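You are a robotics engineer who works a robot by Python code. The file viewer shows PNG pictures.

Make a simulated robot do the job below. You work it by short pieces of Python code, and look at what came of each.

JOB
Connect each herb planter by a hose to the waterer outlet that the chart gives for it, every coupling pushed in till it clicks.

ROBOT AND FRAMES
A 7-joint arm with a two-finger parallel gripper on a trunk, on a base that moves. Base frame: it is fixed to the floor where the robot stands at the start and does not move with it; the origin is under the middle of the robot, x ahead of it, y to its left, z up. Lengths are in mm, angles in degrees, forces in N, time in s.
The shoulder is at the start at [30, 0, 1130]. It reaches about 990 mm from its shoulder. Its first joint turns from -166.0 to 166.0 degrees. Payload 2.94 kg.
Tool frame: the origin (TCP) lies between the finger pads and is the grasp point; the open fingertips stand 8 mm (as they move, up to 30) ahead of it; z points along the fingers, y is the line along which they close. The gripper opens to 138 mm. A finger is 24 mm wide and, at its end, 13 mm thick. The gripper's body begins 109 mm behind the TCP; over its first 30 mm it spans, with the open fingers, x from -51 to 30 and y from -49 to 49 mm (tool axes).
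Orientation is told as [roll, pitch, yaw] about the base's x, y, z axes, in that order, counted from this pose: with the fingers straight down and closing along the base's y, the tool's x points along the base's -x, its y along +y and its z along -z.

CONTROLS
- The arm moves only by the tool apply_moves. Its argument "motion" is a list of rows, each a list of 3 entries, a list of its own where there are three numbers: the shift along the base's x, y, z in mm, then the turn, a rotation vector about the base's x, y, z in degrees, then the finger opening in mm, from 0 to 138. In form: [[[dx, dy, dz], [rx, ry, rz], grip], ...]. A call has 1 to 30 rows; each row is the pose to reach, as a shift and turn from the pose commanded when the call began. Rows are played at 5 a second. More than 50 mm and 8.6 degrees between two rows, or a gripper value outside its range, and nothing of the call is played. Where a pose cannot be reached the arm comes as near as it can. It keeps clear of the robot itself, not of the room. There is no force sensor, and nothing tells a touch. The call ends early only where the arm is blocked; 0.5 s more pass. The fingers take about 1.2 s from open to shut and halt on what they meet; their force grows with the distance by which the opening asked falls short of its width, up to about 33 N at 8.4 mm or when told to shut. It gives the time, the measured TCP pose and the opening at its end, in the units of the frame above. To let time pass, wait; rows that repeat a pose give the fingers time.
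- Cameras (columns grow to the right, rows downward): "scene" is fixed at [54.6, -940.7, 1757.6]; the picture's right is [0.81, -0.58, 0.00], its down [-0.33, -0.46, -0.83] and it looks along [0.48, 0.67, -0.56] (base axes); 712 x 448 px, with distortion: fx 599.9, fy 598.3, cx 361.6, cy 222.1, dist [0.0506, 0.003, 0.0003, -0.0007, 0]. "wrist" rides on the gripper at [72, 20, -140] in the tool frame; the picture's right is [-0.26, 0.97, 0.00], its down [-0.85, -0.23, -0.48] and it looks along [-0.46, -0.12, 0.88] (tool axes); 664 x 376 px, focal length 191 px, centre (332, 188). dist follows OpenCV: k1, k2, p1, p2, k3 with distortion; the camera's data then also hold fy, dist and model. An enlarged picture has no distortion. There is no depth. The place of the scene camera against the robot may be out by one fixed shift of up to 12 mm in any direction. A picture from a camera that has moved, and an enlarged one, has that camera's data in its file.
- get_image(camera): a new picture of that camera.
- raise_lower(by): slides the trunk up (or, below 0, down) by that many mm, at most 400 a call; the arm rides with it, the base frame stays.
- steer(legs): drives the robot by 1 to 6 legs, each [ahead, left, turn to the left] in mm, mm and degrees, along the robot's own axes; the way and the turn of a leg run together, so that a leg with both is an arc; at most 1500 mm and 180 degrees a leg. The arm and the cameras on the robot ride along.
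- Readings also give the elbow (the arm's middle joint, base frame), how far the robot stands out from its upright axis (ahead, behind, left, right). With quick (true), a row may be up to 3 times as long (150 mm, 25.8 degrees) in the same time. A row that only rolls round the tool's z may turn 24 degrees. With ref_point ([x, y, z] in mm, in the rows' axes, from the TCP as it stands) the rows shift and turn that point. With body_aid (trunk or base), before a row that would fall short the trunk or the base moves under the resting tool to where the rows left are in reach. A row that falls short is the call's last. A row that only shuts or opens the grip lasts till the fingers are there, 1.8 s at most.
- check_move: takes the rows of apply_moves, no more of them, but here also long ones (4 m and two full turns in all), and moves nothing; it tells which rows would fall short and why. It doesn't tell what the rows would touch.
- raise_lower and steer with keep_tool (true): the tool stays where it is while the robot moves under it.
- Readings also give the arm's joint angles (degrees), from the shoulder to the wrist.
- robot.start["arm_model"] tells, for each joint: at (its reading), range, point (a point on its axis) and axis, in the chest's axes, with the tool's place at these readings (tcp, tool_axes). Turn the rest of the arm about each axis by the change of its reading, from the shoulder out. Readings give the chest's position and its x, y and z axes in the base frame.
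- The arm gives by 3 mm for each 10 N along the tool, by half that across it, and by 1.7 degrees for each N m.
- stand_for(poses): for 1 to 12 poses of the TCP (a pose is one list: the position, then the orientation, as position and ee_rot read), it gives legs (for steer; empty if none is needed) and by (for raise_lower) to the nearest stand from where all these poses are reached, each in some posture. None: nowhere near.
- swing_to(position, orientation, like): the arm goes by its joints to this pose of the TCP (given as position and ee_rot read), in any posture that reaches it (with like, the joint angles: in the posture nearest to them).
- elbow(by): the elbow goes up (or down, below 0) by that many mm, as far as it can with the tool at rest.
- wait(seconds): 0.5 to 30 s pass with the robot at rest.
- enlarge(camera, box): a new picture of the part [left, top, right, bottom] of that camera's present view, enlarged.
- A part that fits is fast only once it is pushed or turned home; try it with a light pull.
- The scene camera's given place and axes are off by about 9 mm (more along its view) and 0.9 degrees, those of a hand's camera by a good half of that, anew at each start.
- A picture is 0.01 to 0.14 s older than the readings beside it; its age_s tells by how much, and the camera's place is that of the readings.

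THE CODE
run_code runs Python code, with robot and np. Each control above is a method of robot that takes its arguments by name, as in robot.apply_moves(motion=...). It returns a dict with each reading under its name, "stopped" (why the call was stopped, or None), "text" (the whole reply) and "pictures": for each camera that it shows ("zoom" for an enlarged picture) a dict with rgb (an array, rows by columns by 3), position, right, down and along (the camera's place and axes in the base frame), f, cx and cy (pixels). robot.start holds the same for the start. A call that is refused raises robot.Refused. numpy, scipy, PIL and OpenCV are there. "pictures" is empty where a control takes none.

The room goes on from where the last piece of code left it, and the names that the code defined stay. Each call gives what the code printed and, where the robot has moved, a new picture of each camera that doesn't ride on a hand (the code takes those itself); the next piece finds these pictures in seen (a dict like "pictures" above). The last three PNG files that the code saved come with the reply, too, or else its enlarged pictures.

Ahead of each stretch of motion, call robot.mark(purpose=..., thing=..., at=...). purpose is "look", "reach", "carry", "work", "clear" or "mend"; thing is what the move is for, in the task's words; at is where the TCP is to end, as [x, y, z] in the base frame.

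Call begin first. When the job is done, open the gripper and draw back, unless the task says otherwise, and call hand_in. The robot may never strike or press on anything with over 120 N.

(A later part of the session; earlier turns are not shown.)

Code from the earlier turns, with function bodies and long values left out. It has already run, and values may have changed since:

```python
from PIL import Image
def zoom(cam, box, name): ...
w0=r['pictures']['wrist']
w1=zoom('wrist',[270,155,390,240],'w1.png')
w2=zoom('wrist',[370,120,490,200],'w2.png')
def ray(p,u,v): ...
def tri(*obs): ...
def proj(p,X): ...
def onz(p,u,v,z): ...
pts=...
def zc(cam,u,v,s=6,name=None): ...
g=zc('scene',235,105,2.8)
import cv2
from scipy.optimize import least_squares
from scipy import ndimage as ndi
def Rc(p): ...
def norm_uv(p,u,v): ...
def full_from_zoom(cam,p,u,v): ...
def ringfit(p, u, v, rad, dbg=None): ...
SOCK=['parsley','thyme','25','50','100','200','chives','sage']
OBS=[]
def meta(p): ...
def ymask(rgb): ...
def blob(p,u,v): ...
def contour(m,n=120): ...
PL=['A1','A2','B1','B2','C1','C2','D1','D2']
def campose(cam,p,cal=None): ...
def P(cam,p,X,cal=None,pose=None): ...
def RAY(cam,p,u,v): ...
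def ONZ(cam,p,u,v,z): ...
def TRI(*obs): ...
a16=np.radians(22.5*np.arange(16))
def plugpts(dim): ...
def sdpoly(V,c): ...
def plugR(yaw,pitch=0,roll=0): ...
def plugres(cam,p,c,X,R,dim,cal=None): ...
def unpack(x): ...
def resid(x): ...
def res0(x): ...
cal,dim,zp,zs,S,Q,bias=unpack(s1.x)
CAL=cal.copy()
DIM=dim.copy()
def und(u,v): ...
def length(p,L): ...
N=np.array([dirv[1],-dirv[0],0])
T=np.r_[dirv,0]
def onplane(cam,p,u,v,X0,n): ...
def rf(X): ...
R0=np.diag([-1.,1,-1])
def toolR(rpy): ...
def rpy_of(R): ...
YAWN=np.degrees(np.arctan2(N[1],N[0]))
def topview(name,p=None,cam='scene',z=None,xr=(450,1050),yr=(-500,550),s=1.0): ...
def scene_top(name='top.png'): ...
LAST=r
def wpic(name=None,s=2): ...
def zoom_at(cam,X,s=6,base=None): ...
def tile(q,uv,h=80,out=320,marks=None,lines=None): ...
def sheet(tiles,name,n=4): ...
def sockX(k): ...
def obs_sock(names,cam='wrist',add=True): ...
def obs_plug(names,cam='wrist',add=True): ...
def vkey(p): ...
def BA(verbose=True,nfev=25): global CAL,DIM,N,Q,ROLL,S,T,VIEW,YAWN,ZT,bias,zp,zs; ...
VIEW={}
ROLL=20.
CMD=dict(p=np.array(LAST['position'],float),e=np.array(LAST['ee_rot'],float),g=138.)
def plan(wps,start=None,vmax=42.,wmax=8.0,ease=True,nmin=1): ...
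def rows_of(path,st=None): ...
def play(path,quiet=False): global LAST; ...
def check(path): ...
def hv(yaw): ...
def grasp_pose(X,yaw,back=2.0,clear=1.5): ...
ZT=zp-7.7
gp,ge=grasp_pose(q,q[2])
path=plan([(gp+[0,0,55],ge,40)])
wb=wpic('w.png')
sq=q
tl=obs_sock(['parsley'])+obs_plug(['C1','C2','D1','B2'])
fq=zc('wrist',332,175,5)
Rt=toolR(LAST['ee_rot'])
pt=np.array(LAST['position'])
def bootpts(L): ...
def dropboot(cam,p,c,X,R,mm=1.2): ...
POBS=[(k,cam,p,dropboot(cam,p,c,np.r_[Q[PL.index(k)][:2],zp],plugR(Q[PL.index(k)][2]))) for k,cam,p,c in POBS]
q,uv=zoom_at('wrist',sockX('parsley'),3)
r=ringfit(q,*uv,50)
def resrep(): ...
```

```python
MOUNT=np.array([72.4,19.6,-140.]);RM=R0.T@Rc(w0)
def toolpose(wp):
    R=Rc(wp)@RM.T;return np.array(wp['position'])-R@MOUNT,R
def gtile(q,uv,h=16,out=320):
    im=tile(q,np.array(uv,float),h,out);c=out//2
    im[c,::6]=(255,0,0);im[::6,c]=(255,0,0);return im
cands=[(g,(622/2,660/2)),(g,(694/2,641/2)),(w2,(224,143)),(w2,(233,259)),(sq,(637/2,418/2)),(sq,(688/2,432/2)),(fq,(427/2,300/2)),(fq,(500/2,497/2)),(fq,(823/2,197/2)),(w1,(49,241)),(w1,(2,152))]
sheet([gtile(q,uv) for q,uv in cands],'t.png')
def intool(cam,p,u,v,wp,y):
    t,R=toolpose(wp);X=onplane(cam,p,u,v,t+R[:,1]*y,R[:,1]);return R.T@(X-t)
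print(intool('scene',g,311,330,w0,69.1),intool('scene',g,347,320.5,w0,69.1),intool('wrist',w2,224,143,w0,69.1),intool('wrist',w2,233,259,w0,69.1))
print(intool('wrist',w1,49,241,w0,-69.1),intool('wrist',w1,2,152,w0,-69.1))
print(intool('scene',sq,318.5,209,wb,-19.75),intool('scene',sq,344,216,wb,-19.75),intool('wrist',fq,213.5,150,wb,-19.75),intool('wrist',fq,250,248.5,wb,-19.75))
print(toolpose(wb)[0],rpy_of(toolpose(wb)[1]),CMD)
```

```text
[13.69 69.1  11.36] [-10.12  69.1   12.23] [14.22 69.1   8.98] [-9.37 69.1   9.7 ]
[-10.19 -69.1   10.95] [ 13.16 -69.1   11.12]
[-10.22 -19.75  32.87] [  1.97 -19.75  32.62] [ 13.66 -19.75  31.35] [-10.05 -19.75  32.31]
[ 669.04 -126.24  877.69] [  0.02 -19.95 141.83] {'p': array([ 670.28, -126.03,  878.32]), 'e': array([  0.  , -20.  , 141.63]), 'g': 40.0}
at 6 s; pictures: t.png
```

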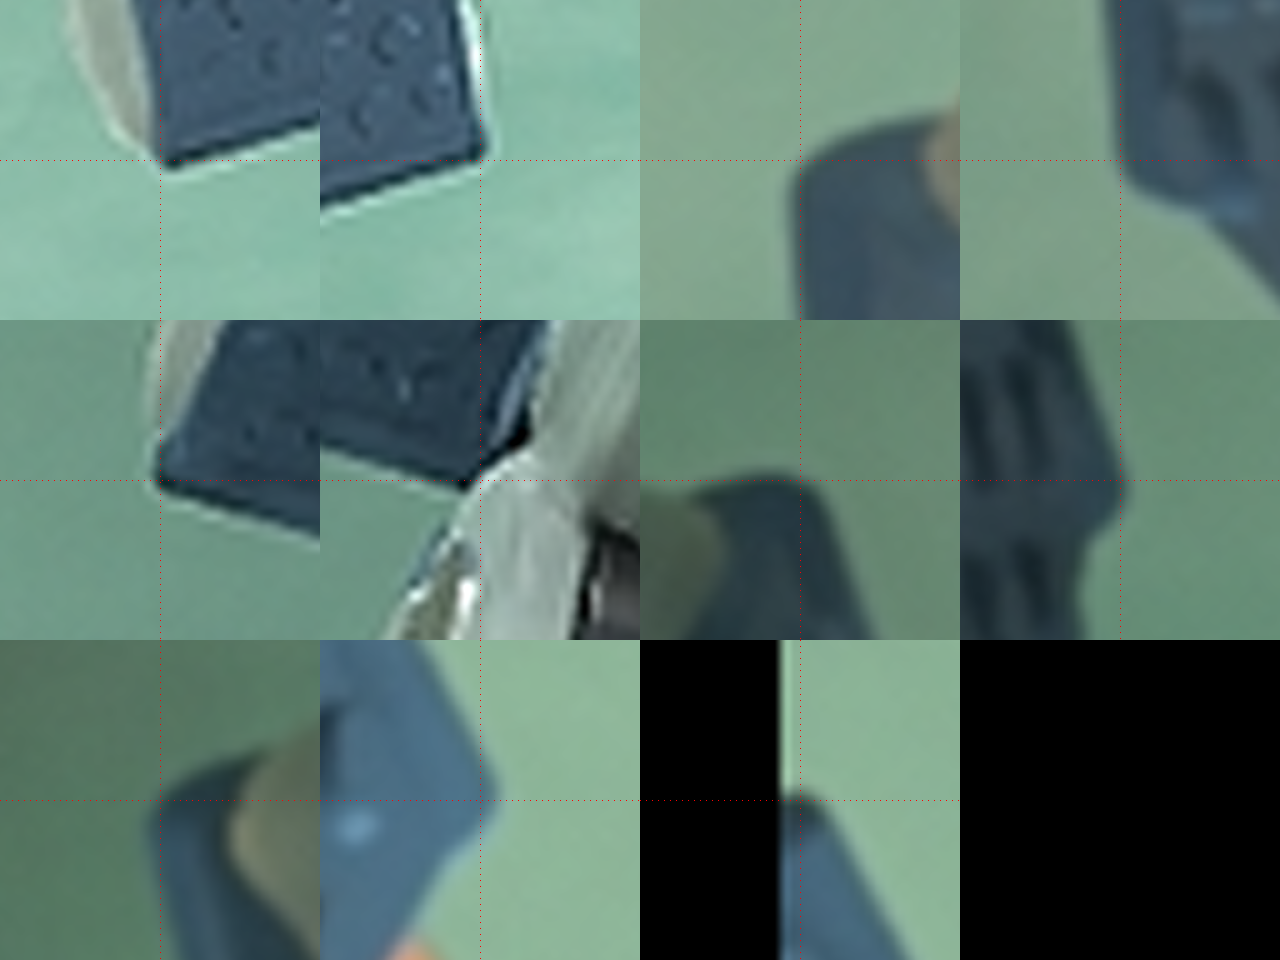

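```python
TOBS=[('scene',meta(g),311,330.5,meta(w0),[12,69.1,8]),('scene',meta(g),347.5,320.5,meta(w0),[-12,69.1,8]),('wrist',meta(w2),223.3,143,meta(w0),[12,69.1,8]),('wrist',meta(w2),233,260,meta(w0),[-12,69.1,8]),
('wrist',meta(w1),51,241,meta(w0),[-12,-69.1,8]),('wrist',meta(w1),2.5,151,meta(w0),[12,-69.1,8]),
('scene',meta(sq),318,209.3,meta(wb),[-12,-19.75,29.4]),('wrist',meta(fq),214,149.5,meta(wb),[12,-19.75,29.4]),('wrist',meta(fq),251,248.5,meta(wb),[-12,-19.75,29.4]),('wrist',meta(fq),410,98.5,meta(wb),[12,19.75,29.4])]
import inspect
_BA_src='''
def BA(verbose=True,nfev=25):
    global CAL,DIM,zp,zs,S,Q,bias,ROLL,ZT,N,T,YAWN,VIEW
    views=sorted({vkey(o[1]) for o in OBS if o[0]=='wrist'}|{vkey(o[2]) for o in POBS if o[1]=='wrist'})
    nv=len(views)
    x0=np.r_[CAL,DIM,zp,zs,S.ravel(),Q.ravel(),bias,ROLL,np.array([VIEW.get(v,np.zeros(6)) for v in views]).ravel()]
    def calv(x,cam,p):
        c=x[:12].copy()
        if cam=='wrist': i=views.index(vkey(p));c[6:]+=x[61+6*i:67+6*i]
        return c
    def deps(cam,p):
        if cam=='scene': return list(range(6))
        i=views.index(vkey(p));return list(range(6,12))+list(range(61+6*i,67+6*i))
    blocks=[]
    blocks.append((lambda x:np.r_[x[:12]/np.array([9,9,9,.55,.55,.55,4,4,4,.35,.35,.35]),x[58:60]/0.5,x[61:]/np.tile([.5,.5,.5,.07,.07,.07],nv)],list(range(12))+[58,59]+list(range(61,len(x0)))))
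    def rowline(x):
        s=x[18:34].reshape(8,2);d=s[0]-s[-1];d/=np.linalg.norm(d);return ((s-s[0])@np.array([d[1],-d[0]]))[1:-1]/0.1
    blocks.append((rowline,list(range(18,34))))
    for cam,p,u,v,wp,xt in TOBS:
        t,R=toolpose(wp);X=t+R@np.array(xt);sg=(0.5 if cam=='wrist' else 1.0)*p['f']/np.linalg.norm(X-p['position'])
        blocks.append((lambda x,cam=cam,p=p,X=X,u=u,v=v,sg=sg:(P(cam,p,X,x[:12])[0]-[u,v])/sg,list(range(12))))
    for cam,p,k,u,v,s in OBS:
        j=18+2*SOCK.index(k)
        blocks.append((lambda x,cam=cam,p=p,j=j,u=u,v=v,s=s:(P(cam,p,np.r_[x[j:j+2],x[17]],calv(x,cam,p))[0]-[u,v])/s,deps(cam,p)+[17,j,j+1]))
    for k,cam,p,c in POBS:
        j=34+3*PL.index(k);d=np.linalg.norm(np.r_[x0[j:j+2],zp]-p['position']);sg=max(2.0,0.6*p['f']/d)
        blocks.append((lambda x,cam=cam,p=p,j=j,c=c,sg=sg:(plugres(cam,p,c,np.r_[x[j:j+2],x[16]],plugR(x[j+2],0,x[60]),x[12:16],calv(x,cam,p))-x[58+int(cam=='wrist')])/sg,deps(cam,p)+[12,13,14,15,16,j,j+1,j+2,58+int(cam=='wrist'),60]))
    f=lambda x:np.concatenate([b(x) for b,_ in blocks])
    def J(x):
        out=[]
        for b,dp in blocks:
            r0=b(x);Jb=np.zeros((len(r0),len(x)))
            for j in dp:
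                xx=x.copy();xx[j]+=1e-3;Jb[:,j]=(b(xx)-r0)/1e-3
            out.append(Jb)
        return np.vstack(out)
    s1=least_squares(f,x0,jac=J,loss='soft_l1',f_scale=2,max_nfev=nfev,x_scale='jac',ftol=1e-5);x=s1.x
    CAL,DIM,zp,zs,S,Q,bias=[np.array(a).copy() for a in unpack(x)];zp=float(zp);zs=float(zs);ROLL=x[60]
    VIEW={v:x[61+6*i:67+6*i].copy() for i,v in enumerate(views)}
    dirv=S[0]-S[-1];dirv/=np.linalg.norm(dirv);N=np.array([dirv[1],-dirv[0],0]);T=np.r_[dirv,0];YAWN=np.degrees(np.arctan2(N[1],N[0]))
    if verbose:
        print('cal',CAL,'dim',DIM,'zp',zp,'zs',zs,'bias',bias,'roll',ROLL,'cost',s1.cost,len(s1.fun),'yawN',YAWN);print(S.T);print(Q.T)
        print('sd',np.sqrt(np.diag(np.linalg.inv(s1.jac.T@s1.jac)))[:20])
        for v in views: print(np.array(v),VIEW[v])
'''
exec(_BA_src);BA()
for cam,p,u,v,wp,xt in TOBS:
    t,R=toolpose(wp);X=t+R@np.array(xt);print(cam,(P(cam,p,X)[0]-[u,v])*np.linalg.norm(X-p['position'])/p['f'])
# table height from box feet / tabs
for k in ['tabP','tabT','tabW','tabC','tabS']:
    (a,u,v),(b_,u2,v2)=pts[k];print(k,*TRI(('scene',a,u,v),('wrist',b_,u2,v2)))
```

```text
cal [  7.43  10.16 -13.11   0.07   0.64  -0.49   0.29   0.43  -8.32  -0.07
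   0.22   0.27] dim [14.75 27.39  6.11 13.56] zp 806.8887928220023 zs 843.3981429700628 bias [0.42 1.19] roll 21.034009248079258 cost 81.94139817193143 1538 yawN 6.767488597547044
[[ 893.01  905.16  915.48  920.76  926.06  931.37  941.65  953.78]
 [ 119.72   17.35  -69.5  -114.12 -158.79 -203.43 -290.13 -392.36]]
[[ 594.16  666.47  642.88  721.71  657.81  600.25  576.8   616.15]
 [ 243.96  286.35   43.6    14.7  -116.07 -203.79 -266.25 -337.09]
 [ -59.38  -59.11 -110.27 -110.18  141.51  156.11 -152.15 -151.06]]
sd [1.91 1.65 1.35 0.04 0.06 0.12 0.38 0.32 0.47 0.08 0.09 0.1  0.15 0.18
 0.19 0.14 0.66 0.76 0.81 0.95]
[ 343.9  -95.7 1426. ] [-0.08  0.07 -0.17 -0.01 -0.04  0.04]
[ 572.2 -245.6 1426.2] [ 0.27 -0.19 -0.09  0.04  0.06 -0.05]
[ 748.  -213.2  984.6] [-0.04 -0.11 -0.21 -0.02 -0.    0.02]
scene [ 0.35 -0.25]
scene [ 0.11 -0.83]
wrist [-0.32  0.06]
wrist [-0.19  0.24]
wrist [0.07 0.06]
wrist [ 0.11 -0.17]
scene [-0.63  0.17]
wrist [ 0.4  -0.22]
wrist [0.25 0.25]
wrist [-0.46 -0.01]
tabP [884.68 119.58 799.18] [0.8, 0.8]
tabT [895.47  17.44 800.24] [1.0, 1.0]
tabW [ 915.29 -135.96  798.45] [1.3, 1.3]
tabC [ 931.87 -290.28  800.56] [1.3, 1.3]
tabS [ 944.08 -393.2   800.5 ] [1.0, 1.0]
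at 6 s; pictures: none, as the robot has not moved
```

```python
ZT=799.0;TIP=30.
def here():
    wp=meta(wpic());t,R=toolpose(wp);return t,R,wp
def corr(p,e,hp=None):
    # command that brings the measured tool to (p,e), given the present offset between command and measure
    t,R,_=hp or here();em=rpy_of(R);de=(CMD['e']-em+180)%360-180
    return np.array(p)+CMD['p']-t,np.array(e)+de
q=Q[PL.index('C1')];gp,ge=grasp_pose(q,q[2],back=2.0,clear=1.0);cp,ce=corr(gp,ge);print(gp,ge,cp,ce)
robot.mark(purpose='reach',thing='first coupling of the sage hose',at=[float(a) for a in gp])
path=plan([(cp,ce,34)],vmax=25)
r=play(np.vstack([path,[np.r_[cp,ce,0]]]))
t,R,wp=here();print(t,rpy_of(R))
fq=zc('wrist',332,175,5);Image.fromarray(fq['rgb']).resize((1328,752),Image.LANCZOS).save('f.png')
sq,uv=zoom_at('scene',gp,6);Image.fromarray(sq['rgb']).resize((1424,898),Image.LANCZOS).save('s.png')
```

```text
[ 667.41 -123.7   832.3 ] [  0.   -20.   141.51] [ 668.65 -123.49  832.92] [ -0.02 -20.05 141.31]
t 7.9 pos [669.3, -123.7, 832.4] rot [0.0, -19.9, 141.3] open 15.9 | err [ 0.65 -0.21 -0.52] [ 0.02  0.15 -0.01] | q [9.9, 43.6, 7.8, 105.2, 8.0, 48.2, -151.1] elbow [527.3, -191.1, 1369.4] chest [228.8, -149.4, 1130.8]
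["joints allow a turn about the tool's z of: [360.0, -80.0]"]
[ 668.44 -123.53  831.24] [  0.06 -20.03 141.25]
at 8 s; pictures: scene, f.png, s.png
```

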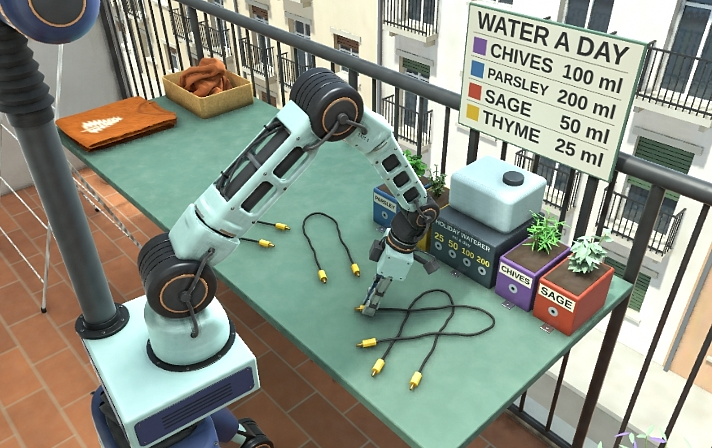

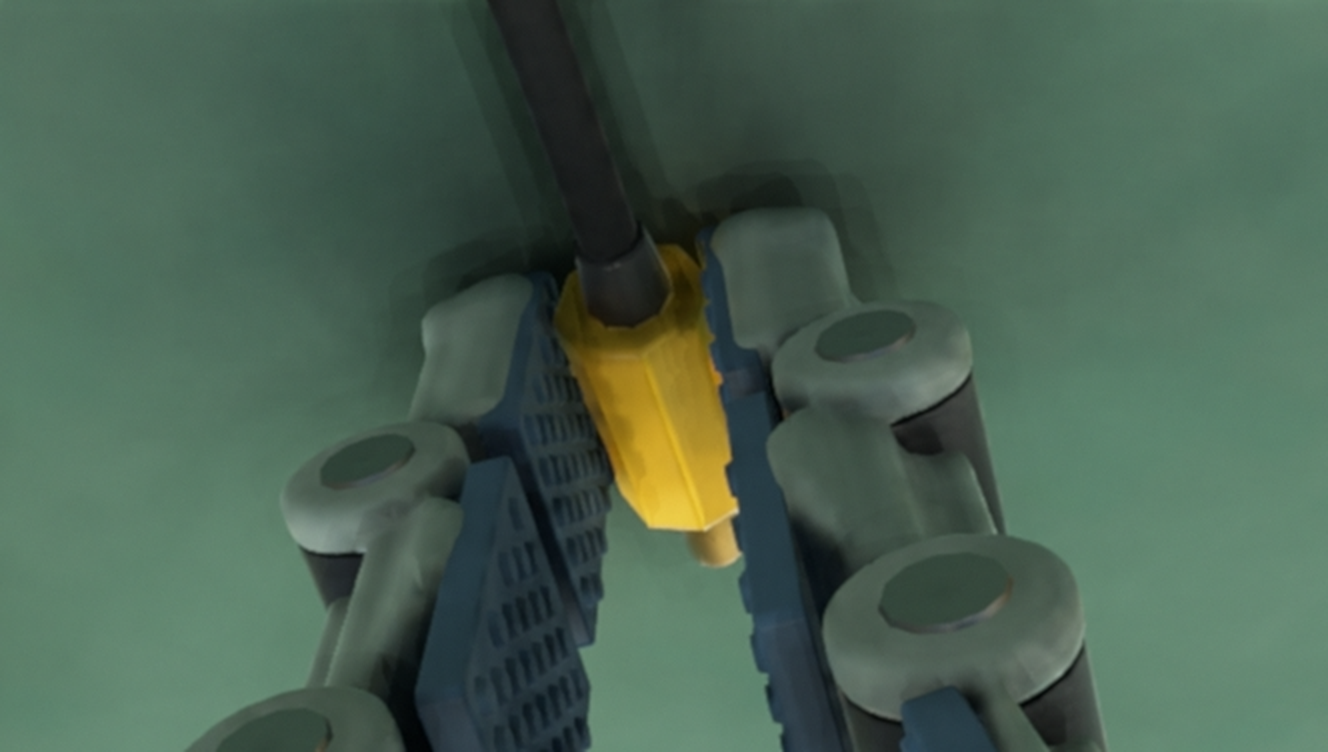

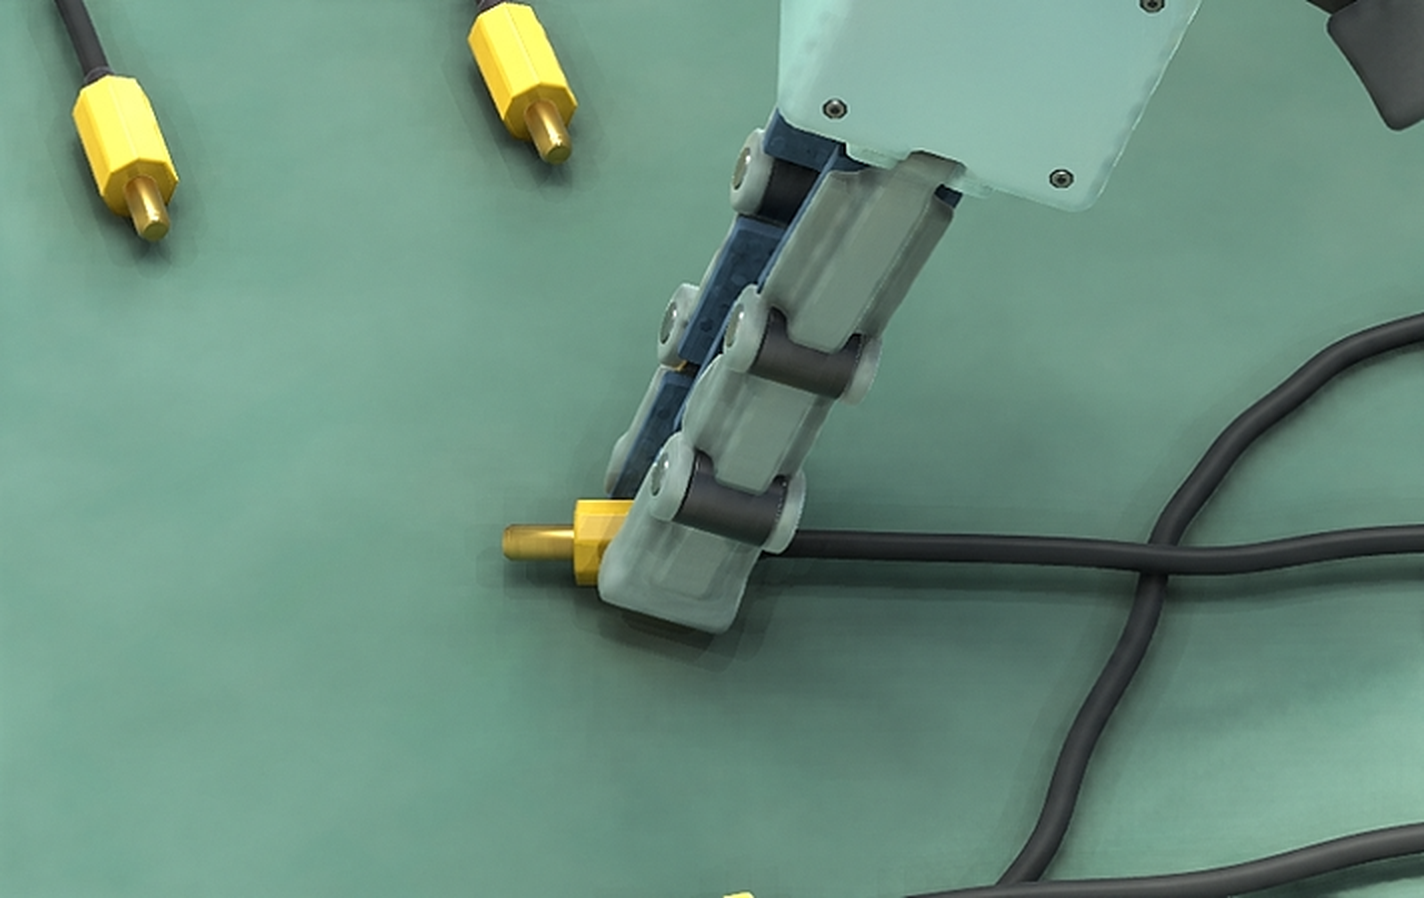

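```python
def set_inhand(X,yaw):
    global HX,HR
    t,R,wp=here();HX=R.T@(np.array(X)-t);HX[1]=0;HR=R.T@plugR(yaw,0,0)
    a=HR[:,0].copy();a[1]=0;a/=np.linalg.norm(a);HR=np.c_[a,[0,1,0],np.cross(a,[0,1,0])]
    print('in hand',HX,'tilt',np.degrees(np.arctan2(a[2],-a[0])))
set_inhand(np.r_[q[:2],zp],q[2])
def tool_for(X,yaw,pitch=0):
    R=plugR(yaw,pitch,0)@HR.T;e=rpy_of(R);e[2]=yaw+((e[2]-yaw+180)%360-180)
    return np.array(X)-R@HX,e
NOSE=DIM[1]/2+DIM[3]
def at_sock(k,gap): return tool_for(sockX(k)-N*(NOSE+gap),YAWN)
def W(X,yaw,g=0): p,e=tool_for(X,yaw);return (p,e,g)
pp,pe=at_sock('sage',12);print(pp,pe)
path=plan([W([664,-117,850],137),W([745,-150,895],88),W([835,-310,880],30),W(sockX('sage')-N*(NOSE+45)+[0,8,4],YAWN+2),(pp,pe,0)],vmax=36,wmax=7.5);print(len(path));check(path)
robot.mark(purpose='carry',thing='first coupling of the sage hose, to the sage planter',at=[float(a) for a in pp])
r=play(path)
t,R,wp=here();print(t,rpy_of(R))
def views(X=None):
    global fq,sq
    t,R,wp=here()
    fq=zc('wrist',334,184,5);Image.fromarray(fq['rgb']).resize((1328,752),Image.LANCZOS).save('f.png')
    sq,uv=zoom_at('scene',t+R@[-20,0,30] if X is None else X,6);Image.fromarray(sq['rgb']).resize((1424,898),Image.LANCZOS).save('s.png')
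views()
```

```text
in hand [-3.84  0.   27.32] tilt 20.026998149561784
[ 901.93 -398.51  867.75] [  0.   -20.03   6.77]
21
every row is in reach
t 12.6 pos [901.3, -400.2, 866.4] rot [-0.1, -20.1, 6.9] open 15.9 | err [-0.63 -1.69 -1.35] [-0.1  -0.07  0.13] | q [13.9, 56.0, -19.3, 73.8, 41.4, 40.8, -59.1] elbow [562.6, -239.1, 1303.5] chest [228.7, -149.0, 1130.0]
["joints allow a turn about the tool's z of: [240.0, -170.0]"]
[ 901.22 -399.01  867.43] [ -0.1  -20.1    6.87]
at 13 s; pictures: scene, f.png, s.png
```

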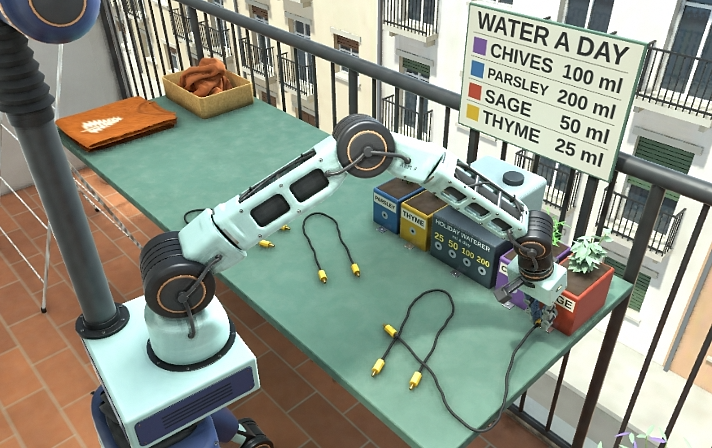

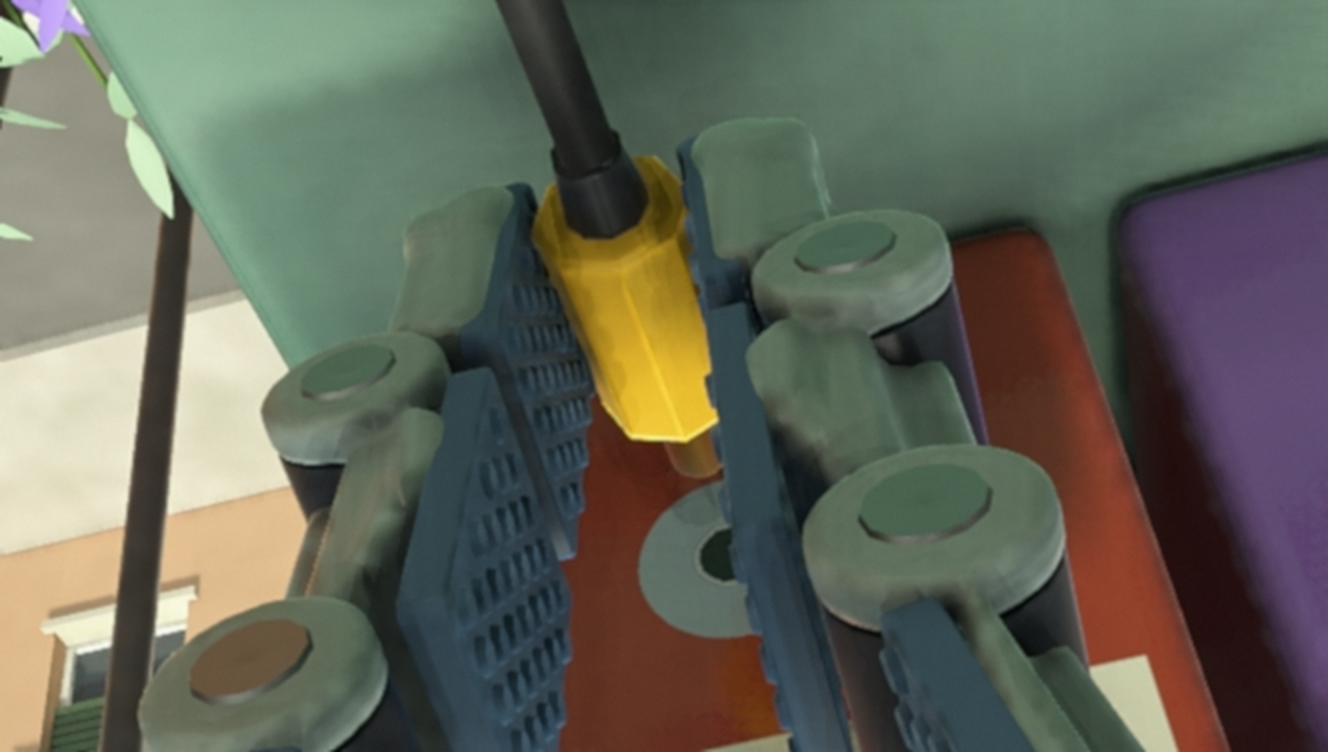

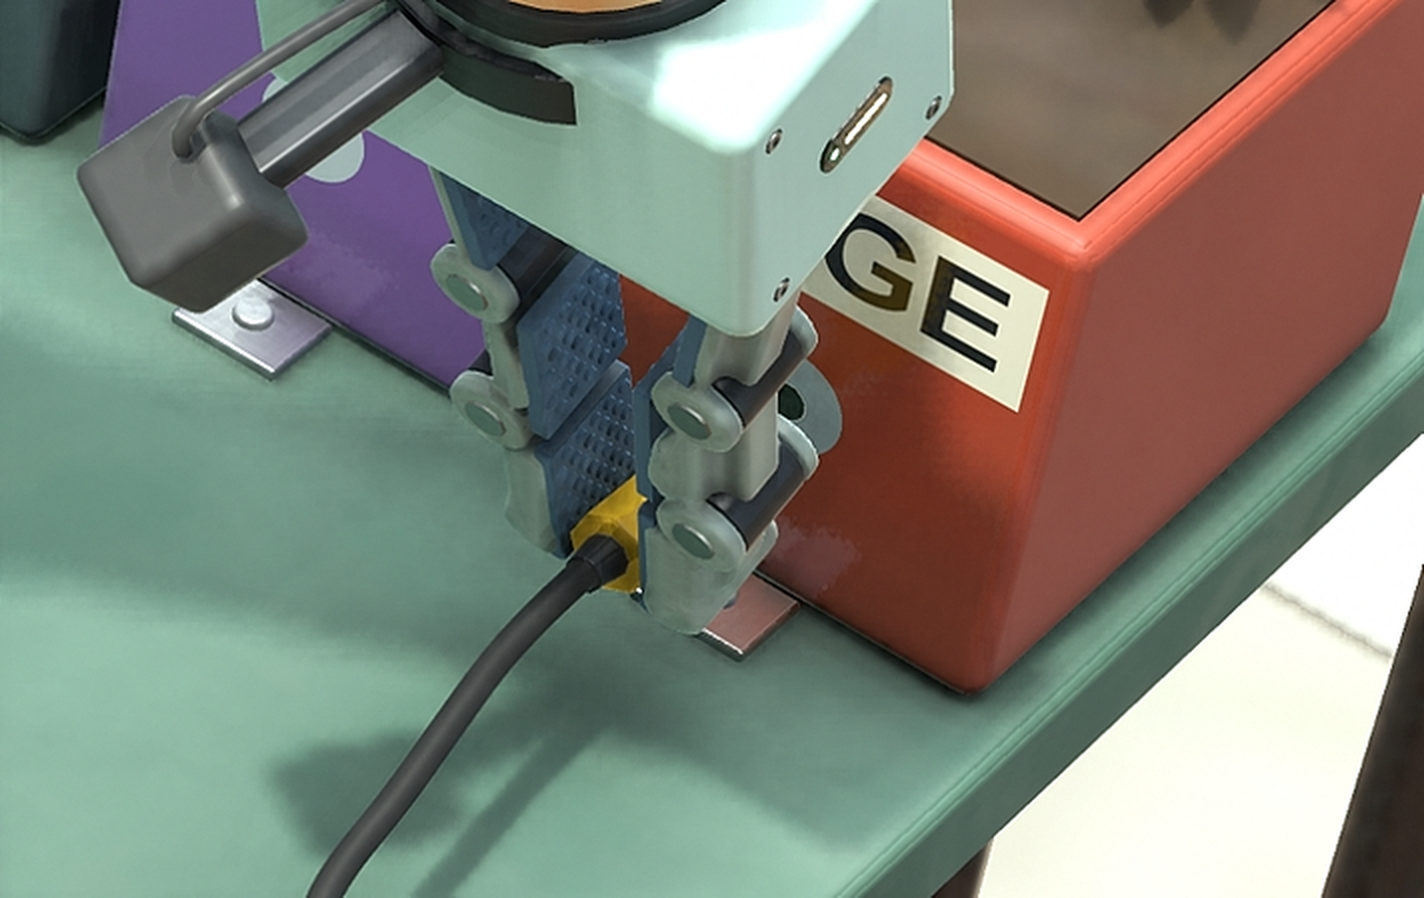

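```python
a48=np.linspace(0,2*np.pi,48,endpoint=False)
def circ(X,r): return X+r*(np.outer(np.cos(a48),T)+np.outer(np.sin(a48),[0,0,1]))
def hull(V): return V[cv2.convexHull(V.astype(np.float32),returnPoints=False)[:,0]]
def pluglines(cam,p,X,R,roll=22.5):
    body,pin=plugpts(DIM);Rr=R@plugR(0,0,roll)
    B=P(cam,p,body@Rr.T+X)
    return [(B[:8],(255,0,0)),(B[8:],(255,0,0)),(hull(P(cam,p,pin@Rr.T+X)),(0,255,255))]
def overlay(k,name='o.png'):
    t,R,wp=here();X=t+R@HX;Rp=R@HR;tl=[]
    for cam in('wrist','scene'):
        mid=(X+sockX(k))/2;q,uv=zoom_at(cam,mid,6,wp);d=np.linalg.norm(mid-q['position'])
        L=pluglines(cam,q,X,Rp)+[(P(cam,q,circ(sockX(k),RO)),(255,255,0)),(P(cam,q,circ(sockX(k),RI)),(255,255,0))]
        tl.append(tile(q,uv,q['f']*(28 if cam=='wrist' else 40)/d,760,lines=L))
    sheet(tl,name,2)
    tip=X+Rp[:,0]*NOSE-sockX(k);print('tip along,side,up',np.array([tip@N,tip@T,tip[2]]),'axis side,up deg',np.degrees([Rp[:,0]@T,Rp[2,0]]))
RO,RI=12.,4.
overlay('sage')
```

```text
tip along,side,up [-12.73  -0.39  -0.27] axis side,up deg [0.07 0.07]
at 13 s; pictures: o.png
```

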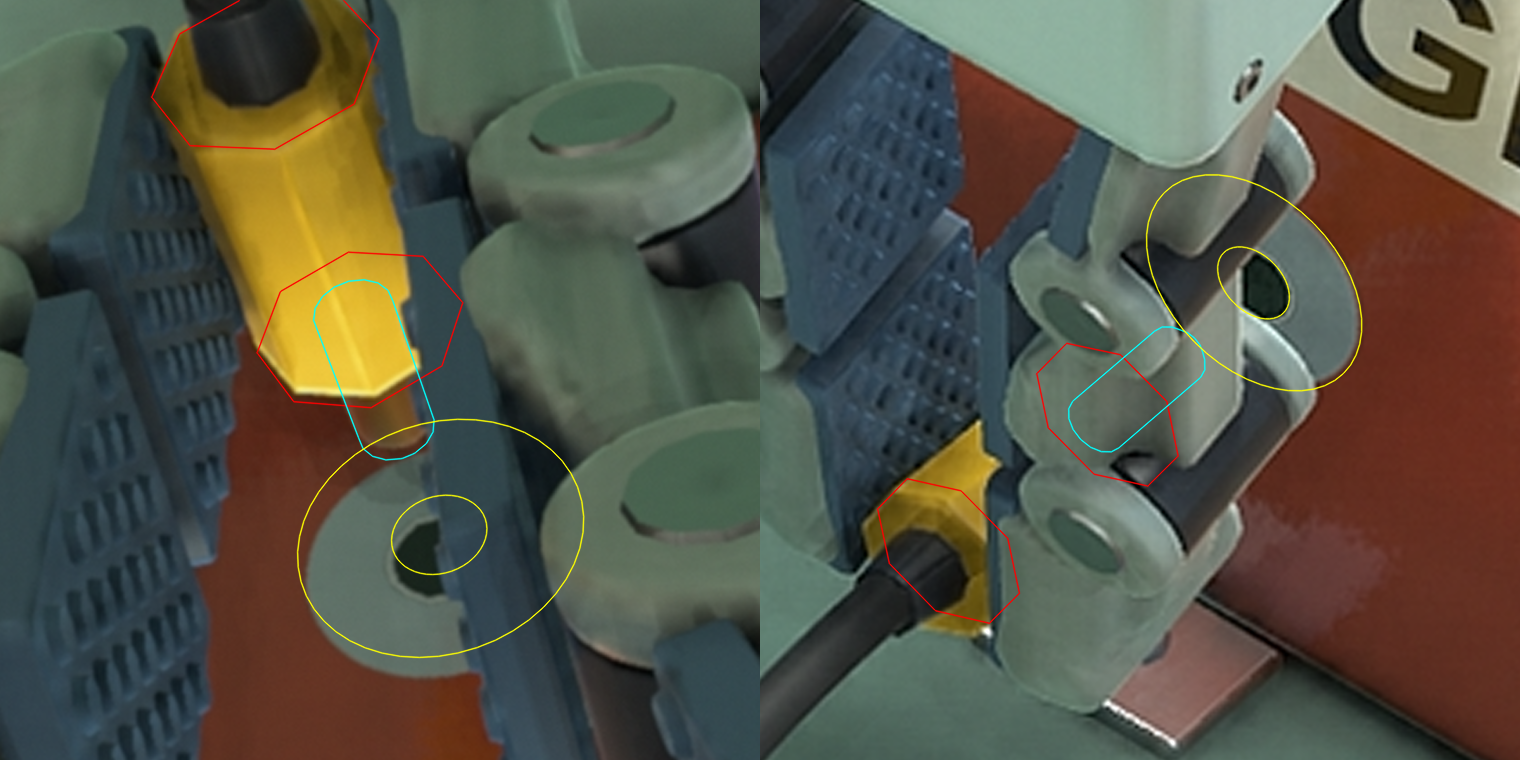

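```python
def ringedge(cam,q,X,R0_,win=3.0,fit_r=False,iters=3,excl=None):
    # edge points of a circle on the box face; robust fit of its centre (side, up) in the face plane
    img=ndi.gaussian_filter(q['rgb'].astype(float),(0.8,0.8,0));off=np.zeros(2);rr=R0_
    ang=np.linspace(0,2*np.pi,90,endpoint=False);U=np.c_[np.cos(ang),np.sin(ang)]
    def samp(o,rs):
        pl=o+U[:,None,:]*rs[None,:,None];Xw=X+pl[...,:1]*T+pl[...,1:]*np.array([0,0,1.])
        uv=P(cam,q,Xw.reshape(-1,3))
        return np.stack([ndi.map_coordinates(img[...,c],[uv[:,1],uv[:,0]],order=1,mode='nearest') for c in range(3)],-1).reshape(len(ang),len(rs),3)
    # coarse search
    best=None
    for a in np.arange(-win,win+.01,0.25):
        for b_ in np.arange(-win,win+.01,0.25):
            v=samp(np.array([a,b_]),np.array([rr-0.45,rr+0.45]));s=np.minimum(np.linalg.norm(v[:,0]-v[:,1],axis=1),45).sum()
            if best is None or s>best[0]: best=(s,a,b_)
    off=np.array(best[1:])
    for it in range(iters):
        rs=rr+np.linspace(-1,1,41);v=samp(off,rs);gr=np.linalg.norm(v[:,4:]-v[:,:-4],axis=2);j=gr.argmax(1);re=rs[2:-2][j];st=gr.max(1)
        ok=(st>7)&(j>1)&(j<gr.shape[1]-2);pt=off+U*re[:,None]
        f=lambda x:(np.linalg.norm(pt[ok]-x[:2],axis=1)-(x[2] if fit_r else rr))
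        s=least_squares(f,np.r_[off,rr],loss='cauchy',f_scale=0.12);off=s.x[:2];rr=s.x[2] if fit_r else rr
    inl=ok.copy();inl[ok]=np.abs(s.fun)<0.25
    C=X+off[0]*T+[0,0,off[1]];E=X+pt[inl][:,:1]*T+pt[inl][:,1:]*np.array([0,0,1.])
    return P(cam,q,C)[0],off,rr,int(inl.sum()),P(cam,q,E)
wf=wpic('w.png')
tl=[]
for k in ['parsley','thyme','25']:
    q_,uv=zoom_at('scene',sockX(k));c,off,rr,n,E=ringedge('scene',q_,sockX(k),11.6,1,True);print(k,off,rr,n);tl.append(tile(q_,uv,50,marks=[(E,(255,0,0))]))
for k in ['sage','chives']:
    print(P('wrist',wf,sockX(k)))
    q_,uv=zoom_at('wrist',sockX(k),5);c,off,rr,n,E=ringedge('wrist',q_,sockX(k),11.6,3.5,True);print(k,off,rr,n);tl.append(tile(q_,uv,110,marks=[(E,(255,0,0)),(c,(0,255,0))]))
sheet(tl,'t.png',5)
```

```text
parsley [-0.41  0.49] 11.447796974711233 68
thyme [-0.34  0.31] 11.459366414019486 77
25 [-0.28  0.45] 11.44960127017531 77
[[340.74 200.3 ]]
sage [-0.1   2.51] 11.427408111772682 47
[[431.8  179.25]]
chives [-1.03  2.46] 11.423714677845421 90
at 13 s; pictures: w.png, t.png
```

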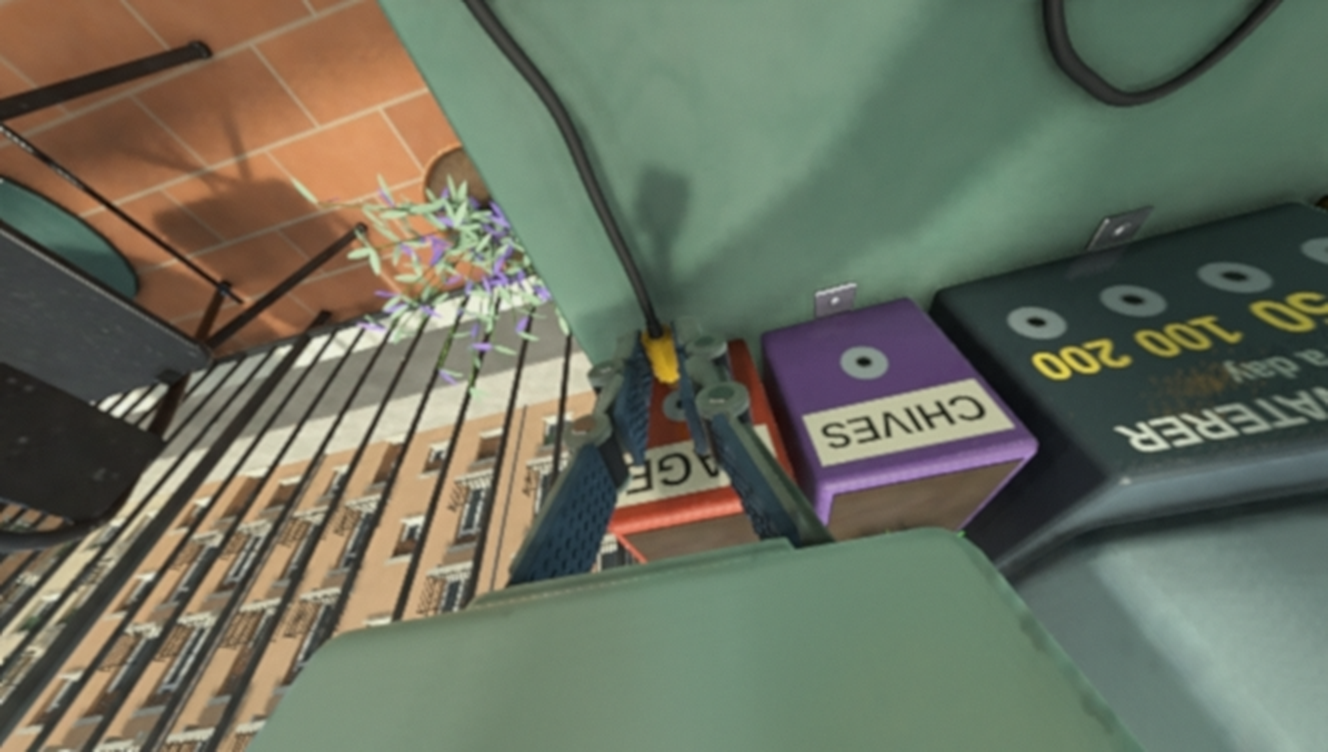

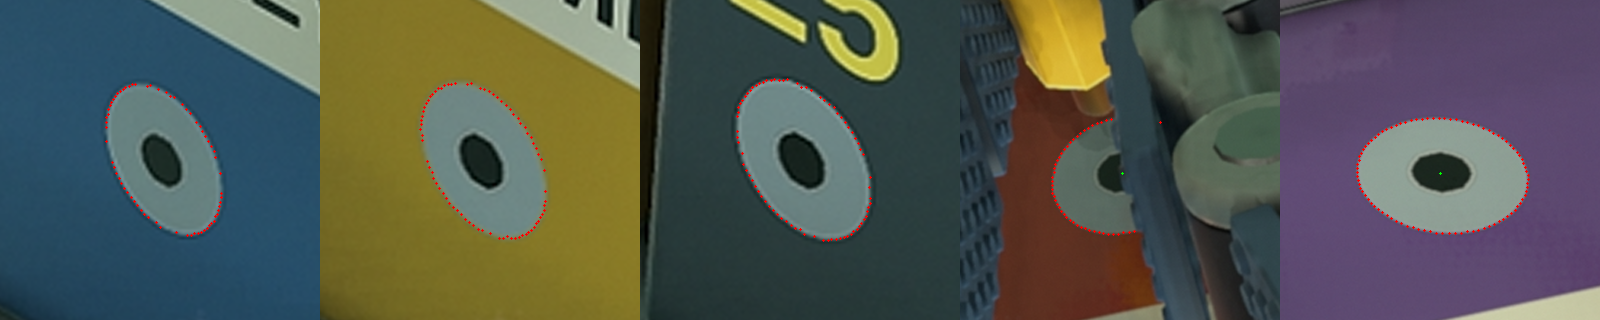

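```python
RO=11.45
OBS=[(cam,p,k,*(np.array([u,v])+P(cam,p,sockX(k)+0.35*N)[0]-P(cam,p,sockX(k))[0]),s) for cam,p,k,u,v,s in OBS]
def obs_rings(names,add=True,win=3.5):
    base=meta(wpic());tl=[]
    for k in names:
        X=sockX(k);U,V=P('wrist',base,X)[0];dz=(X-base['position'])@base['along']
        if not(12<U<652 and 12<V<364 and dz>0): continue
        q_,uv=zoom_at('wrist',X,5,base);c,off,rr,n,E=ringedge('wrist',q_,X,RO,win);print(k,off,n)
        tl.append(tile(q_,uv,q_['f']*20/dz,marks=[(E,(255,0,0)),(c,(0,255,0))]))
        if add and n>=30: OBS.append(('wrist',meta(q_),k,c[0],c[1],0.7 if n>70 else 1.2))
    return tl
sheet(obs_rings(['sage','chives','200','100','50']),'t.png',5)
BA()
for cam,p,k,u,v,s in OBS[-5:]: print(k,P(cam,p,sockX(k))[0]-[u,v])
overlay('sage')
```

```text
sage [-0.07  2.51] 48
chives [-1.02  2.46] 90
200 [-1.58  2.38] 90
100 [-1.9   2.36] 90
50 [-2.2   2.35] 90
cal [  7.76   9.67 -12.87   0.06   0.6   -0.44   0.24   0.28  -8.56  -0.11
   0.24   0.23] dim [14.74 27.36  6.1  13.57] zp 807.3052398550499 zs 844.066888299958 bias [0.44 1.2 ] roll 21.05580925845222 cost 84.14248365117919 1554 yawN 6.837843022942703
[[ 893.31  905.57  915.99  921.32  926.68  932.04  942.44  954.69]
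 [ 119.64   17.36  -69.43 -114.03 -158.69 -203.31 -290.04 -392.23]]
[[ 594.09  666.39  643.    721.87  658.09  600.61  577.25  616.63]
 [ 243.58  286.05   43.38   14.59 -116.25 -204.01 -266.47 -337.29]
 [ -59.31  -59.1  -110.22 -110.13  141.55  156.17 -152.09 -151.01]]
sd [1.47 1.31 1.19 0.04 0.05 0.08 0.27 0.31 0.42 0.07 0.06 0.07 0.14 0.18
 0.19 0.14 0.57 0.63 0.67 0.63]
[ 343.9  -95.7 1426. ] [-0.17  0.13 -0.1  -0.02 -0.05  0.03]
[ 572.2 -245.6 1426.2] [ 0.23 -0.06 -0.22  0.02  0.07 -0.05]
[ 748.  -213.2  984.6] [-0.1   0.01 -0.47 -0.01  0.    0.02]
[ 783.6 -393.2  974. ] [ 0.08 -0.69  0.12  0.04 -0.01  0.  ]
sage [ 0.1  -4.06]
chives [ 0.03 -4.07]
200 [-0.41 -3.91]
100 [-0.53 -3.89]
50 [-0.7  -3.91]
tip along,side,up [-13.65  -0.4   -0.94] axis side,up deg [0.   0.07]
at 13 s; pictures: t.png, o.png
```

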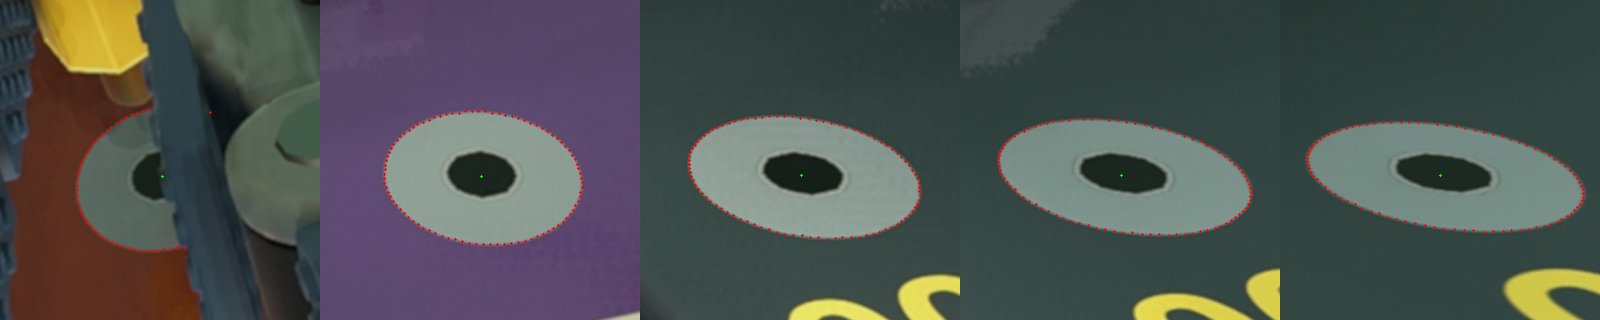

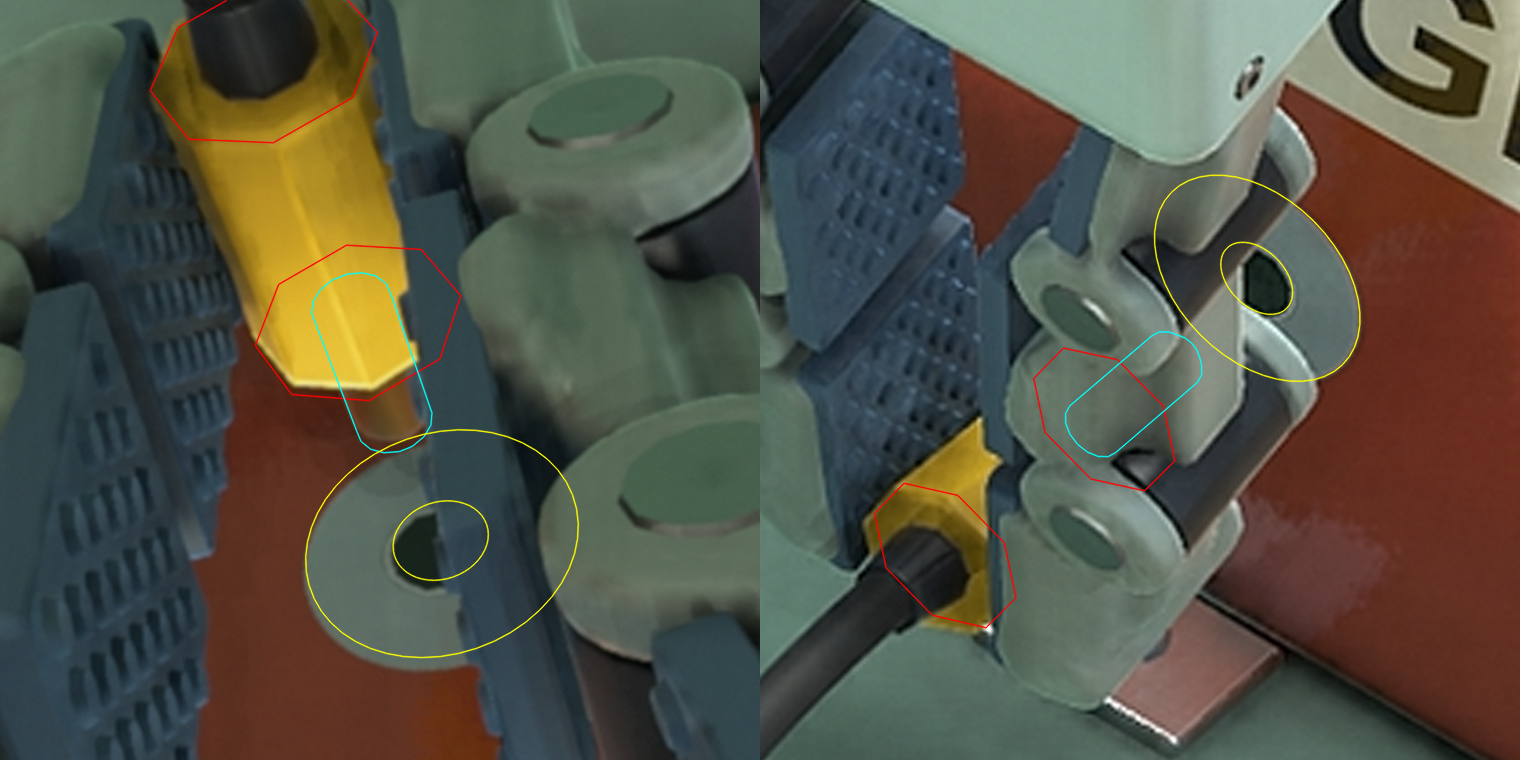

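```python
p0=CMD['p']+np.array([0,0,1.85])+0.3*T;e0=CMD['e'].copy();GAP=14.5
robot.mark(purpose='work',thing='first coupling of the sage hose, push into the sage planter',at=[float(a) for a in p0+N*(GAP+14)])
r=play([np.r_[p0+N*d,e0,0] for d in (6,11,14.5,17,18.5)])
HX=HX+toolR(e0).T@(np.array([0,0,-0.35])-0.5*N)
overlay('sage');views()
```

```text
t 13.7 pos [918.4, -397.5, 869.6] rot [-0.1, -20.1, 6.9] open 15.9 | err [-1.86 -1.49 -0.  ] [-0.1  -0.07  0.13] | q [13.3, 58.1, -20.1, 69.2, 40.5, 42.9, -56.2] elbow [568.8, -238.6, 1296.7] chest [228.7, -149.3, 1130.0]
["joints allow a turn about the tool's z of: [240.0, -170.0]"]
tip along,side,up [ 3.04 -1.51  0.6 ] axis side,up deg [-0.13  0.06]
at 14 s; pictures: scene, o.png, f.png, s.png
```

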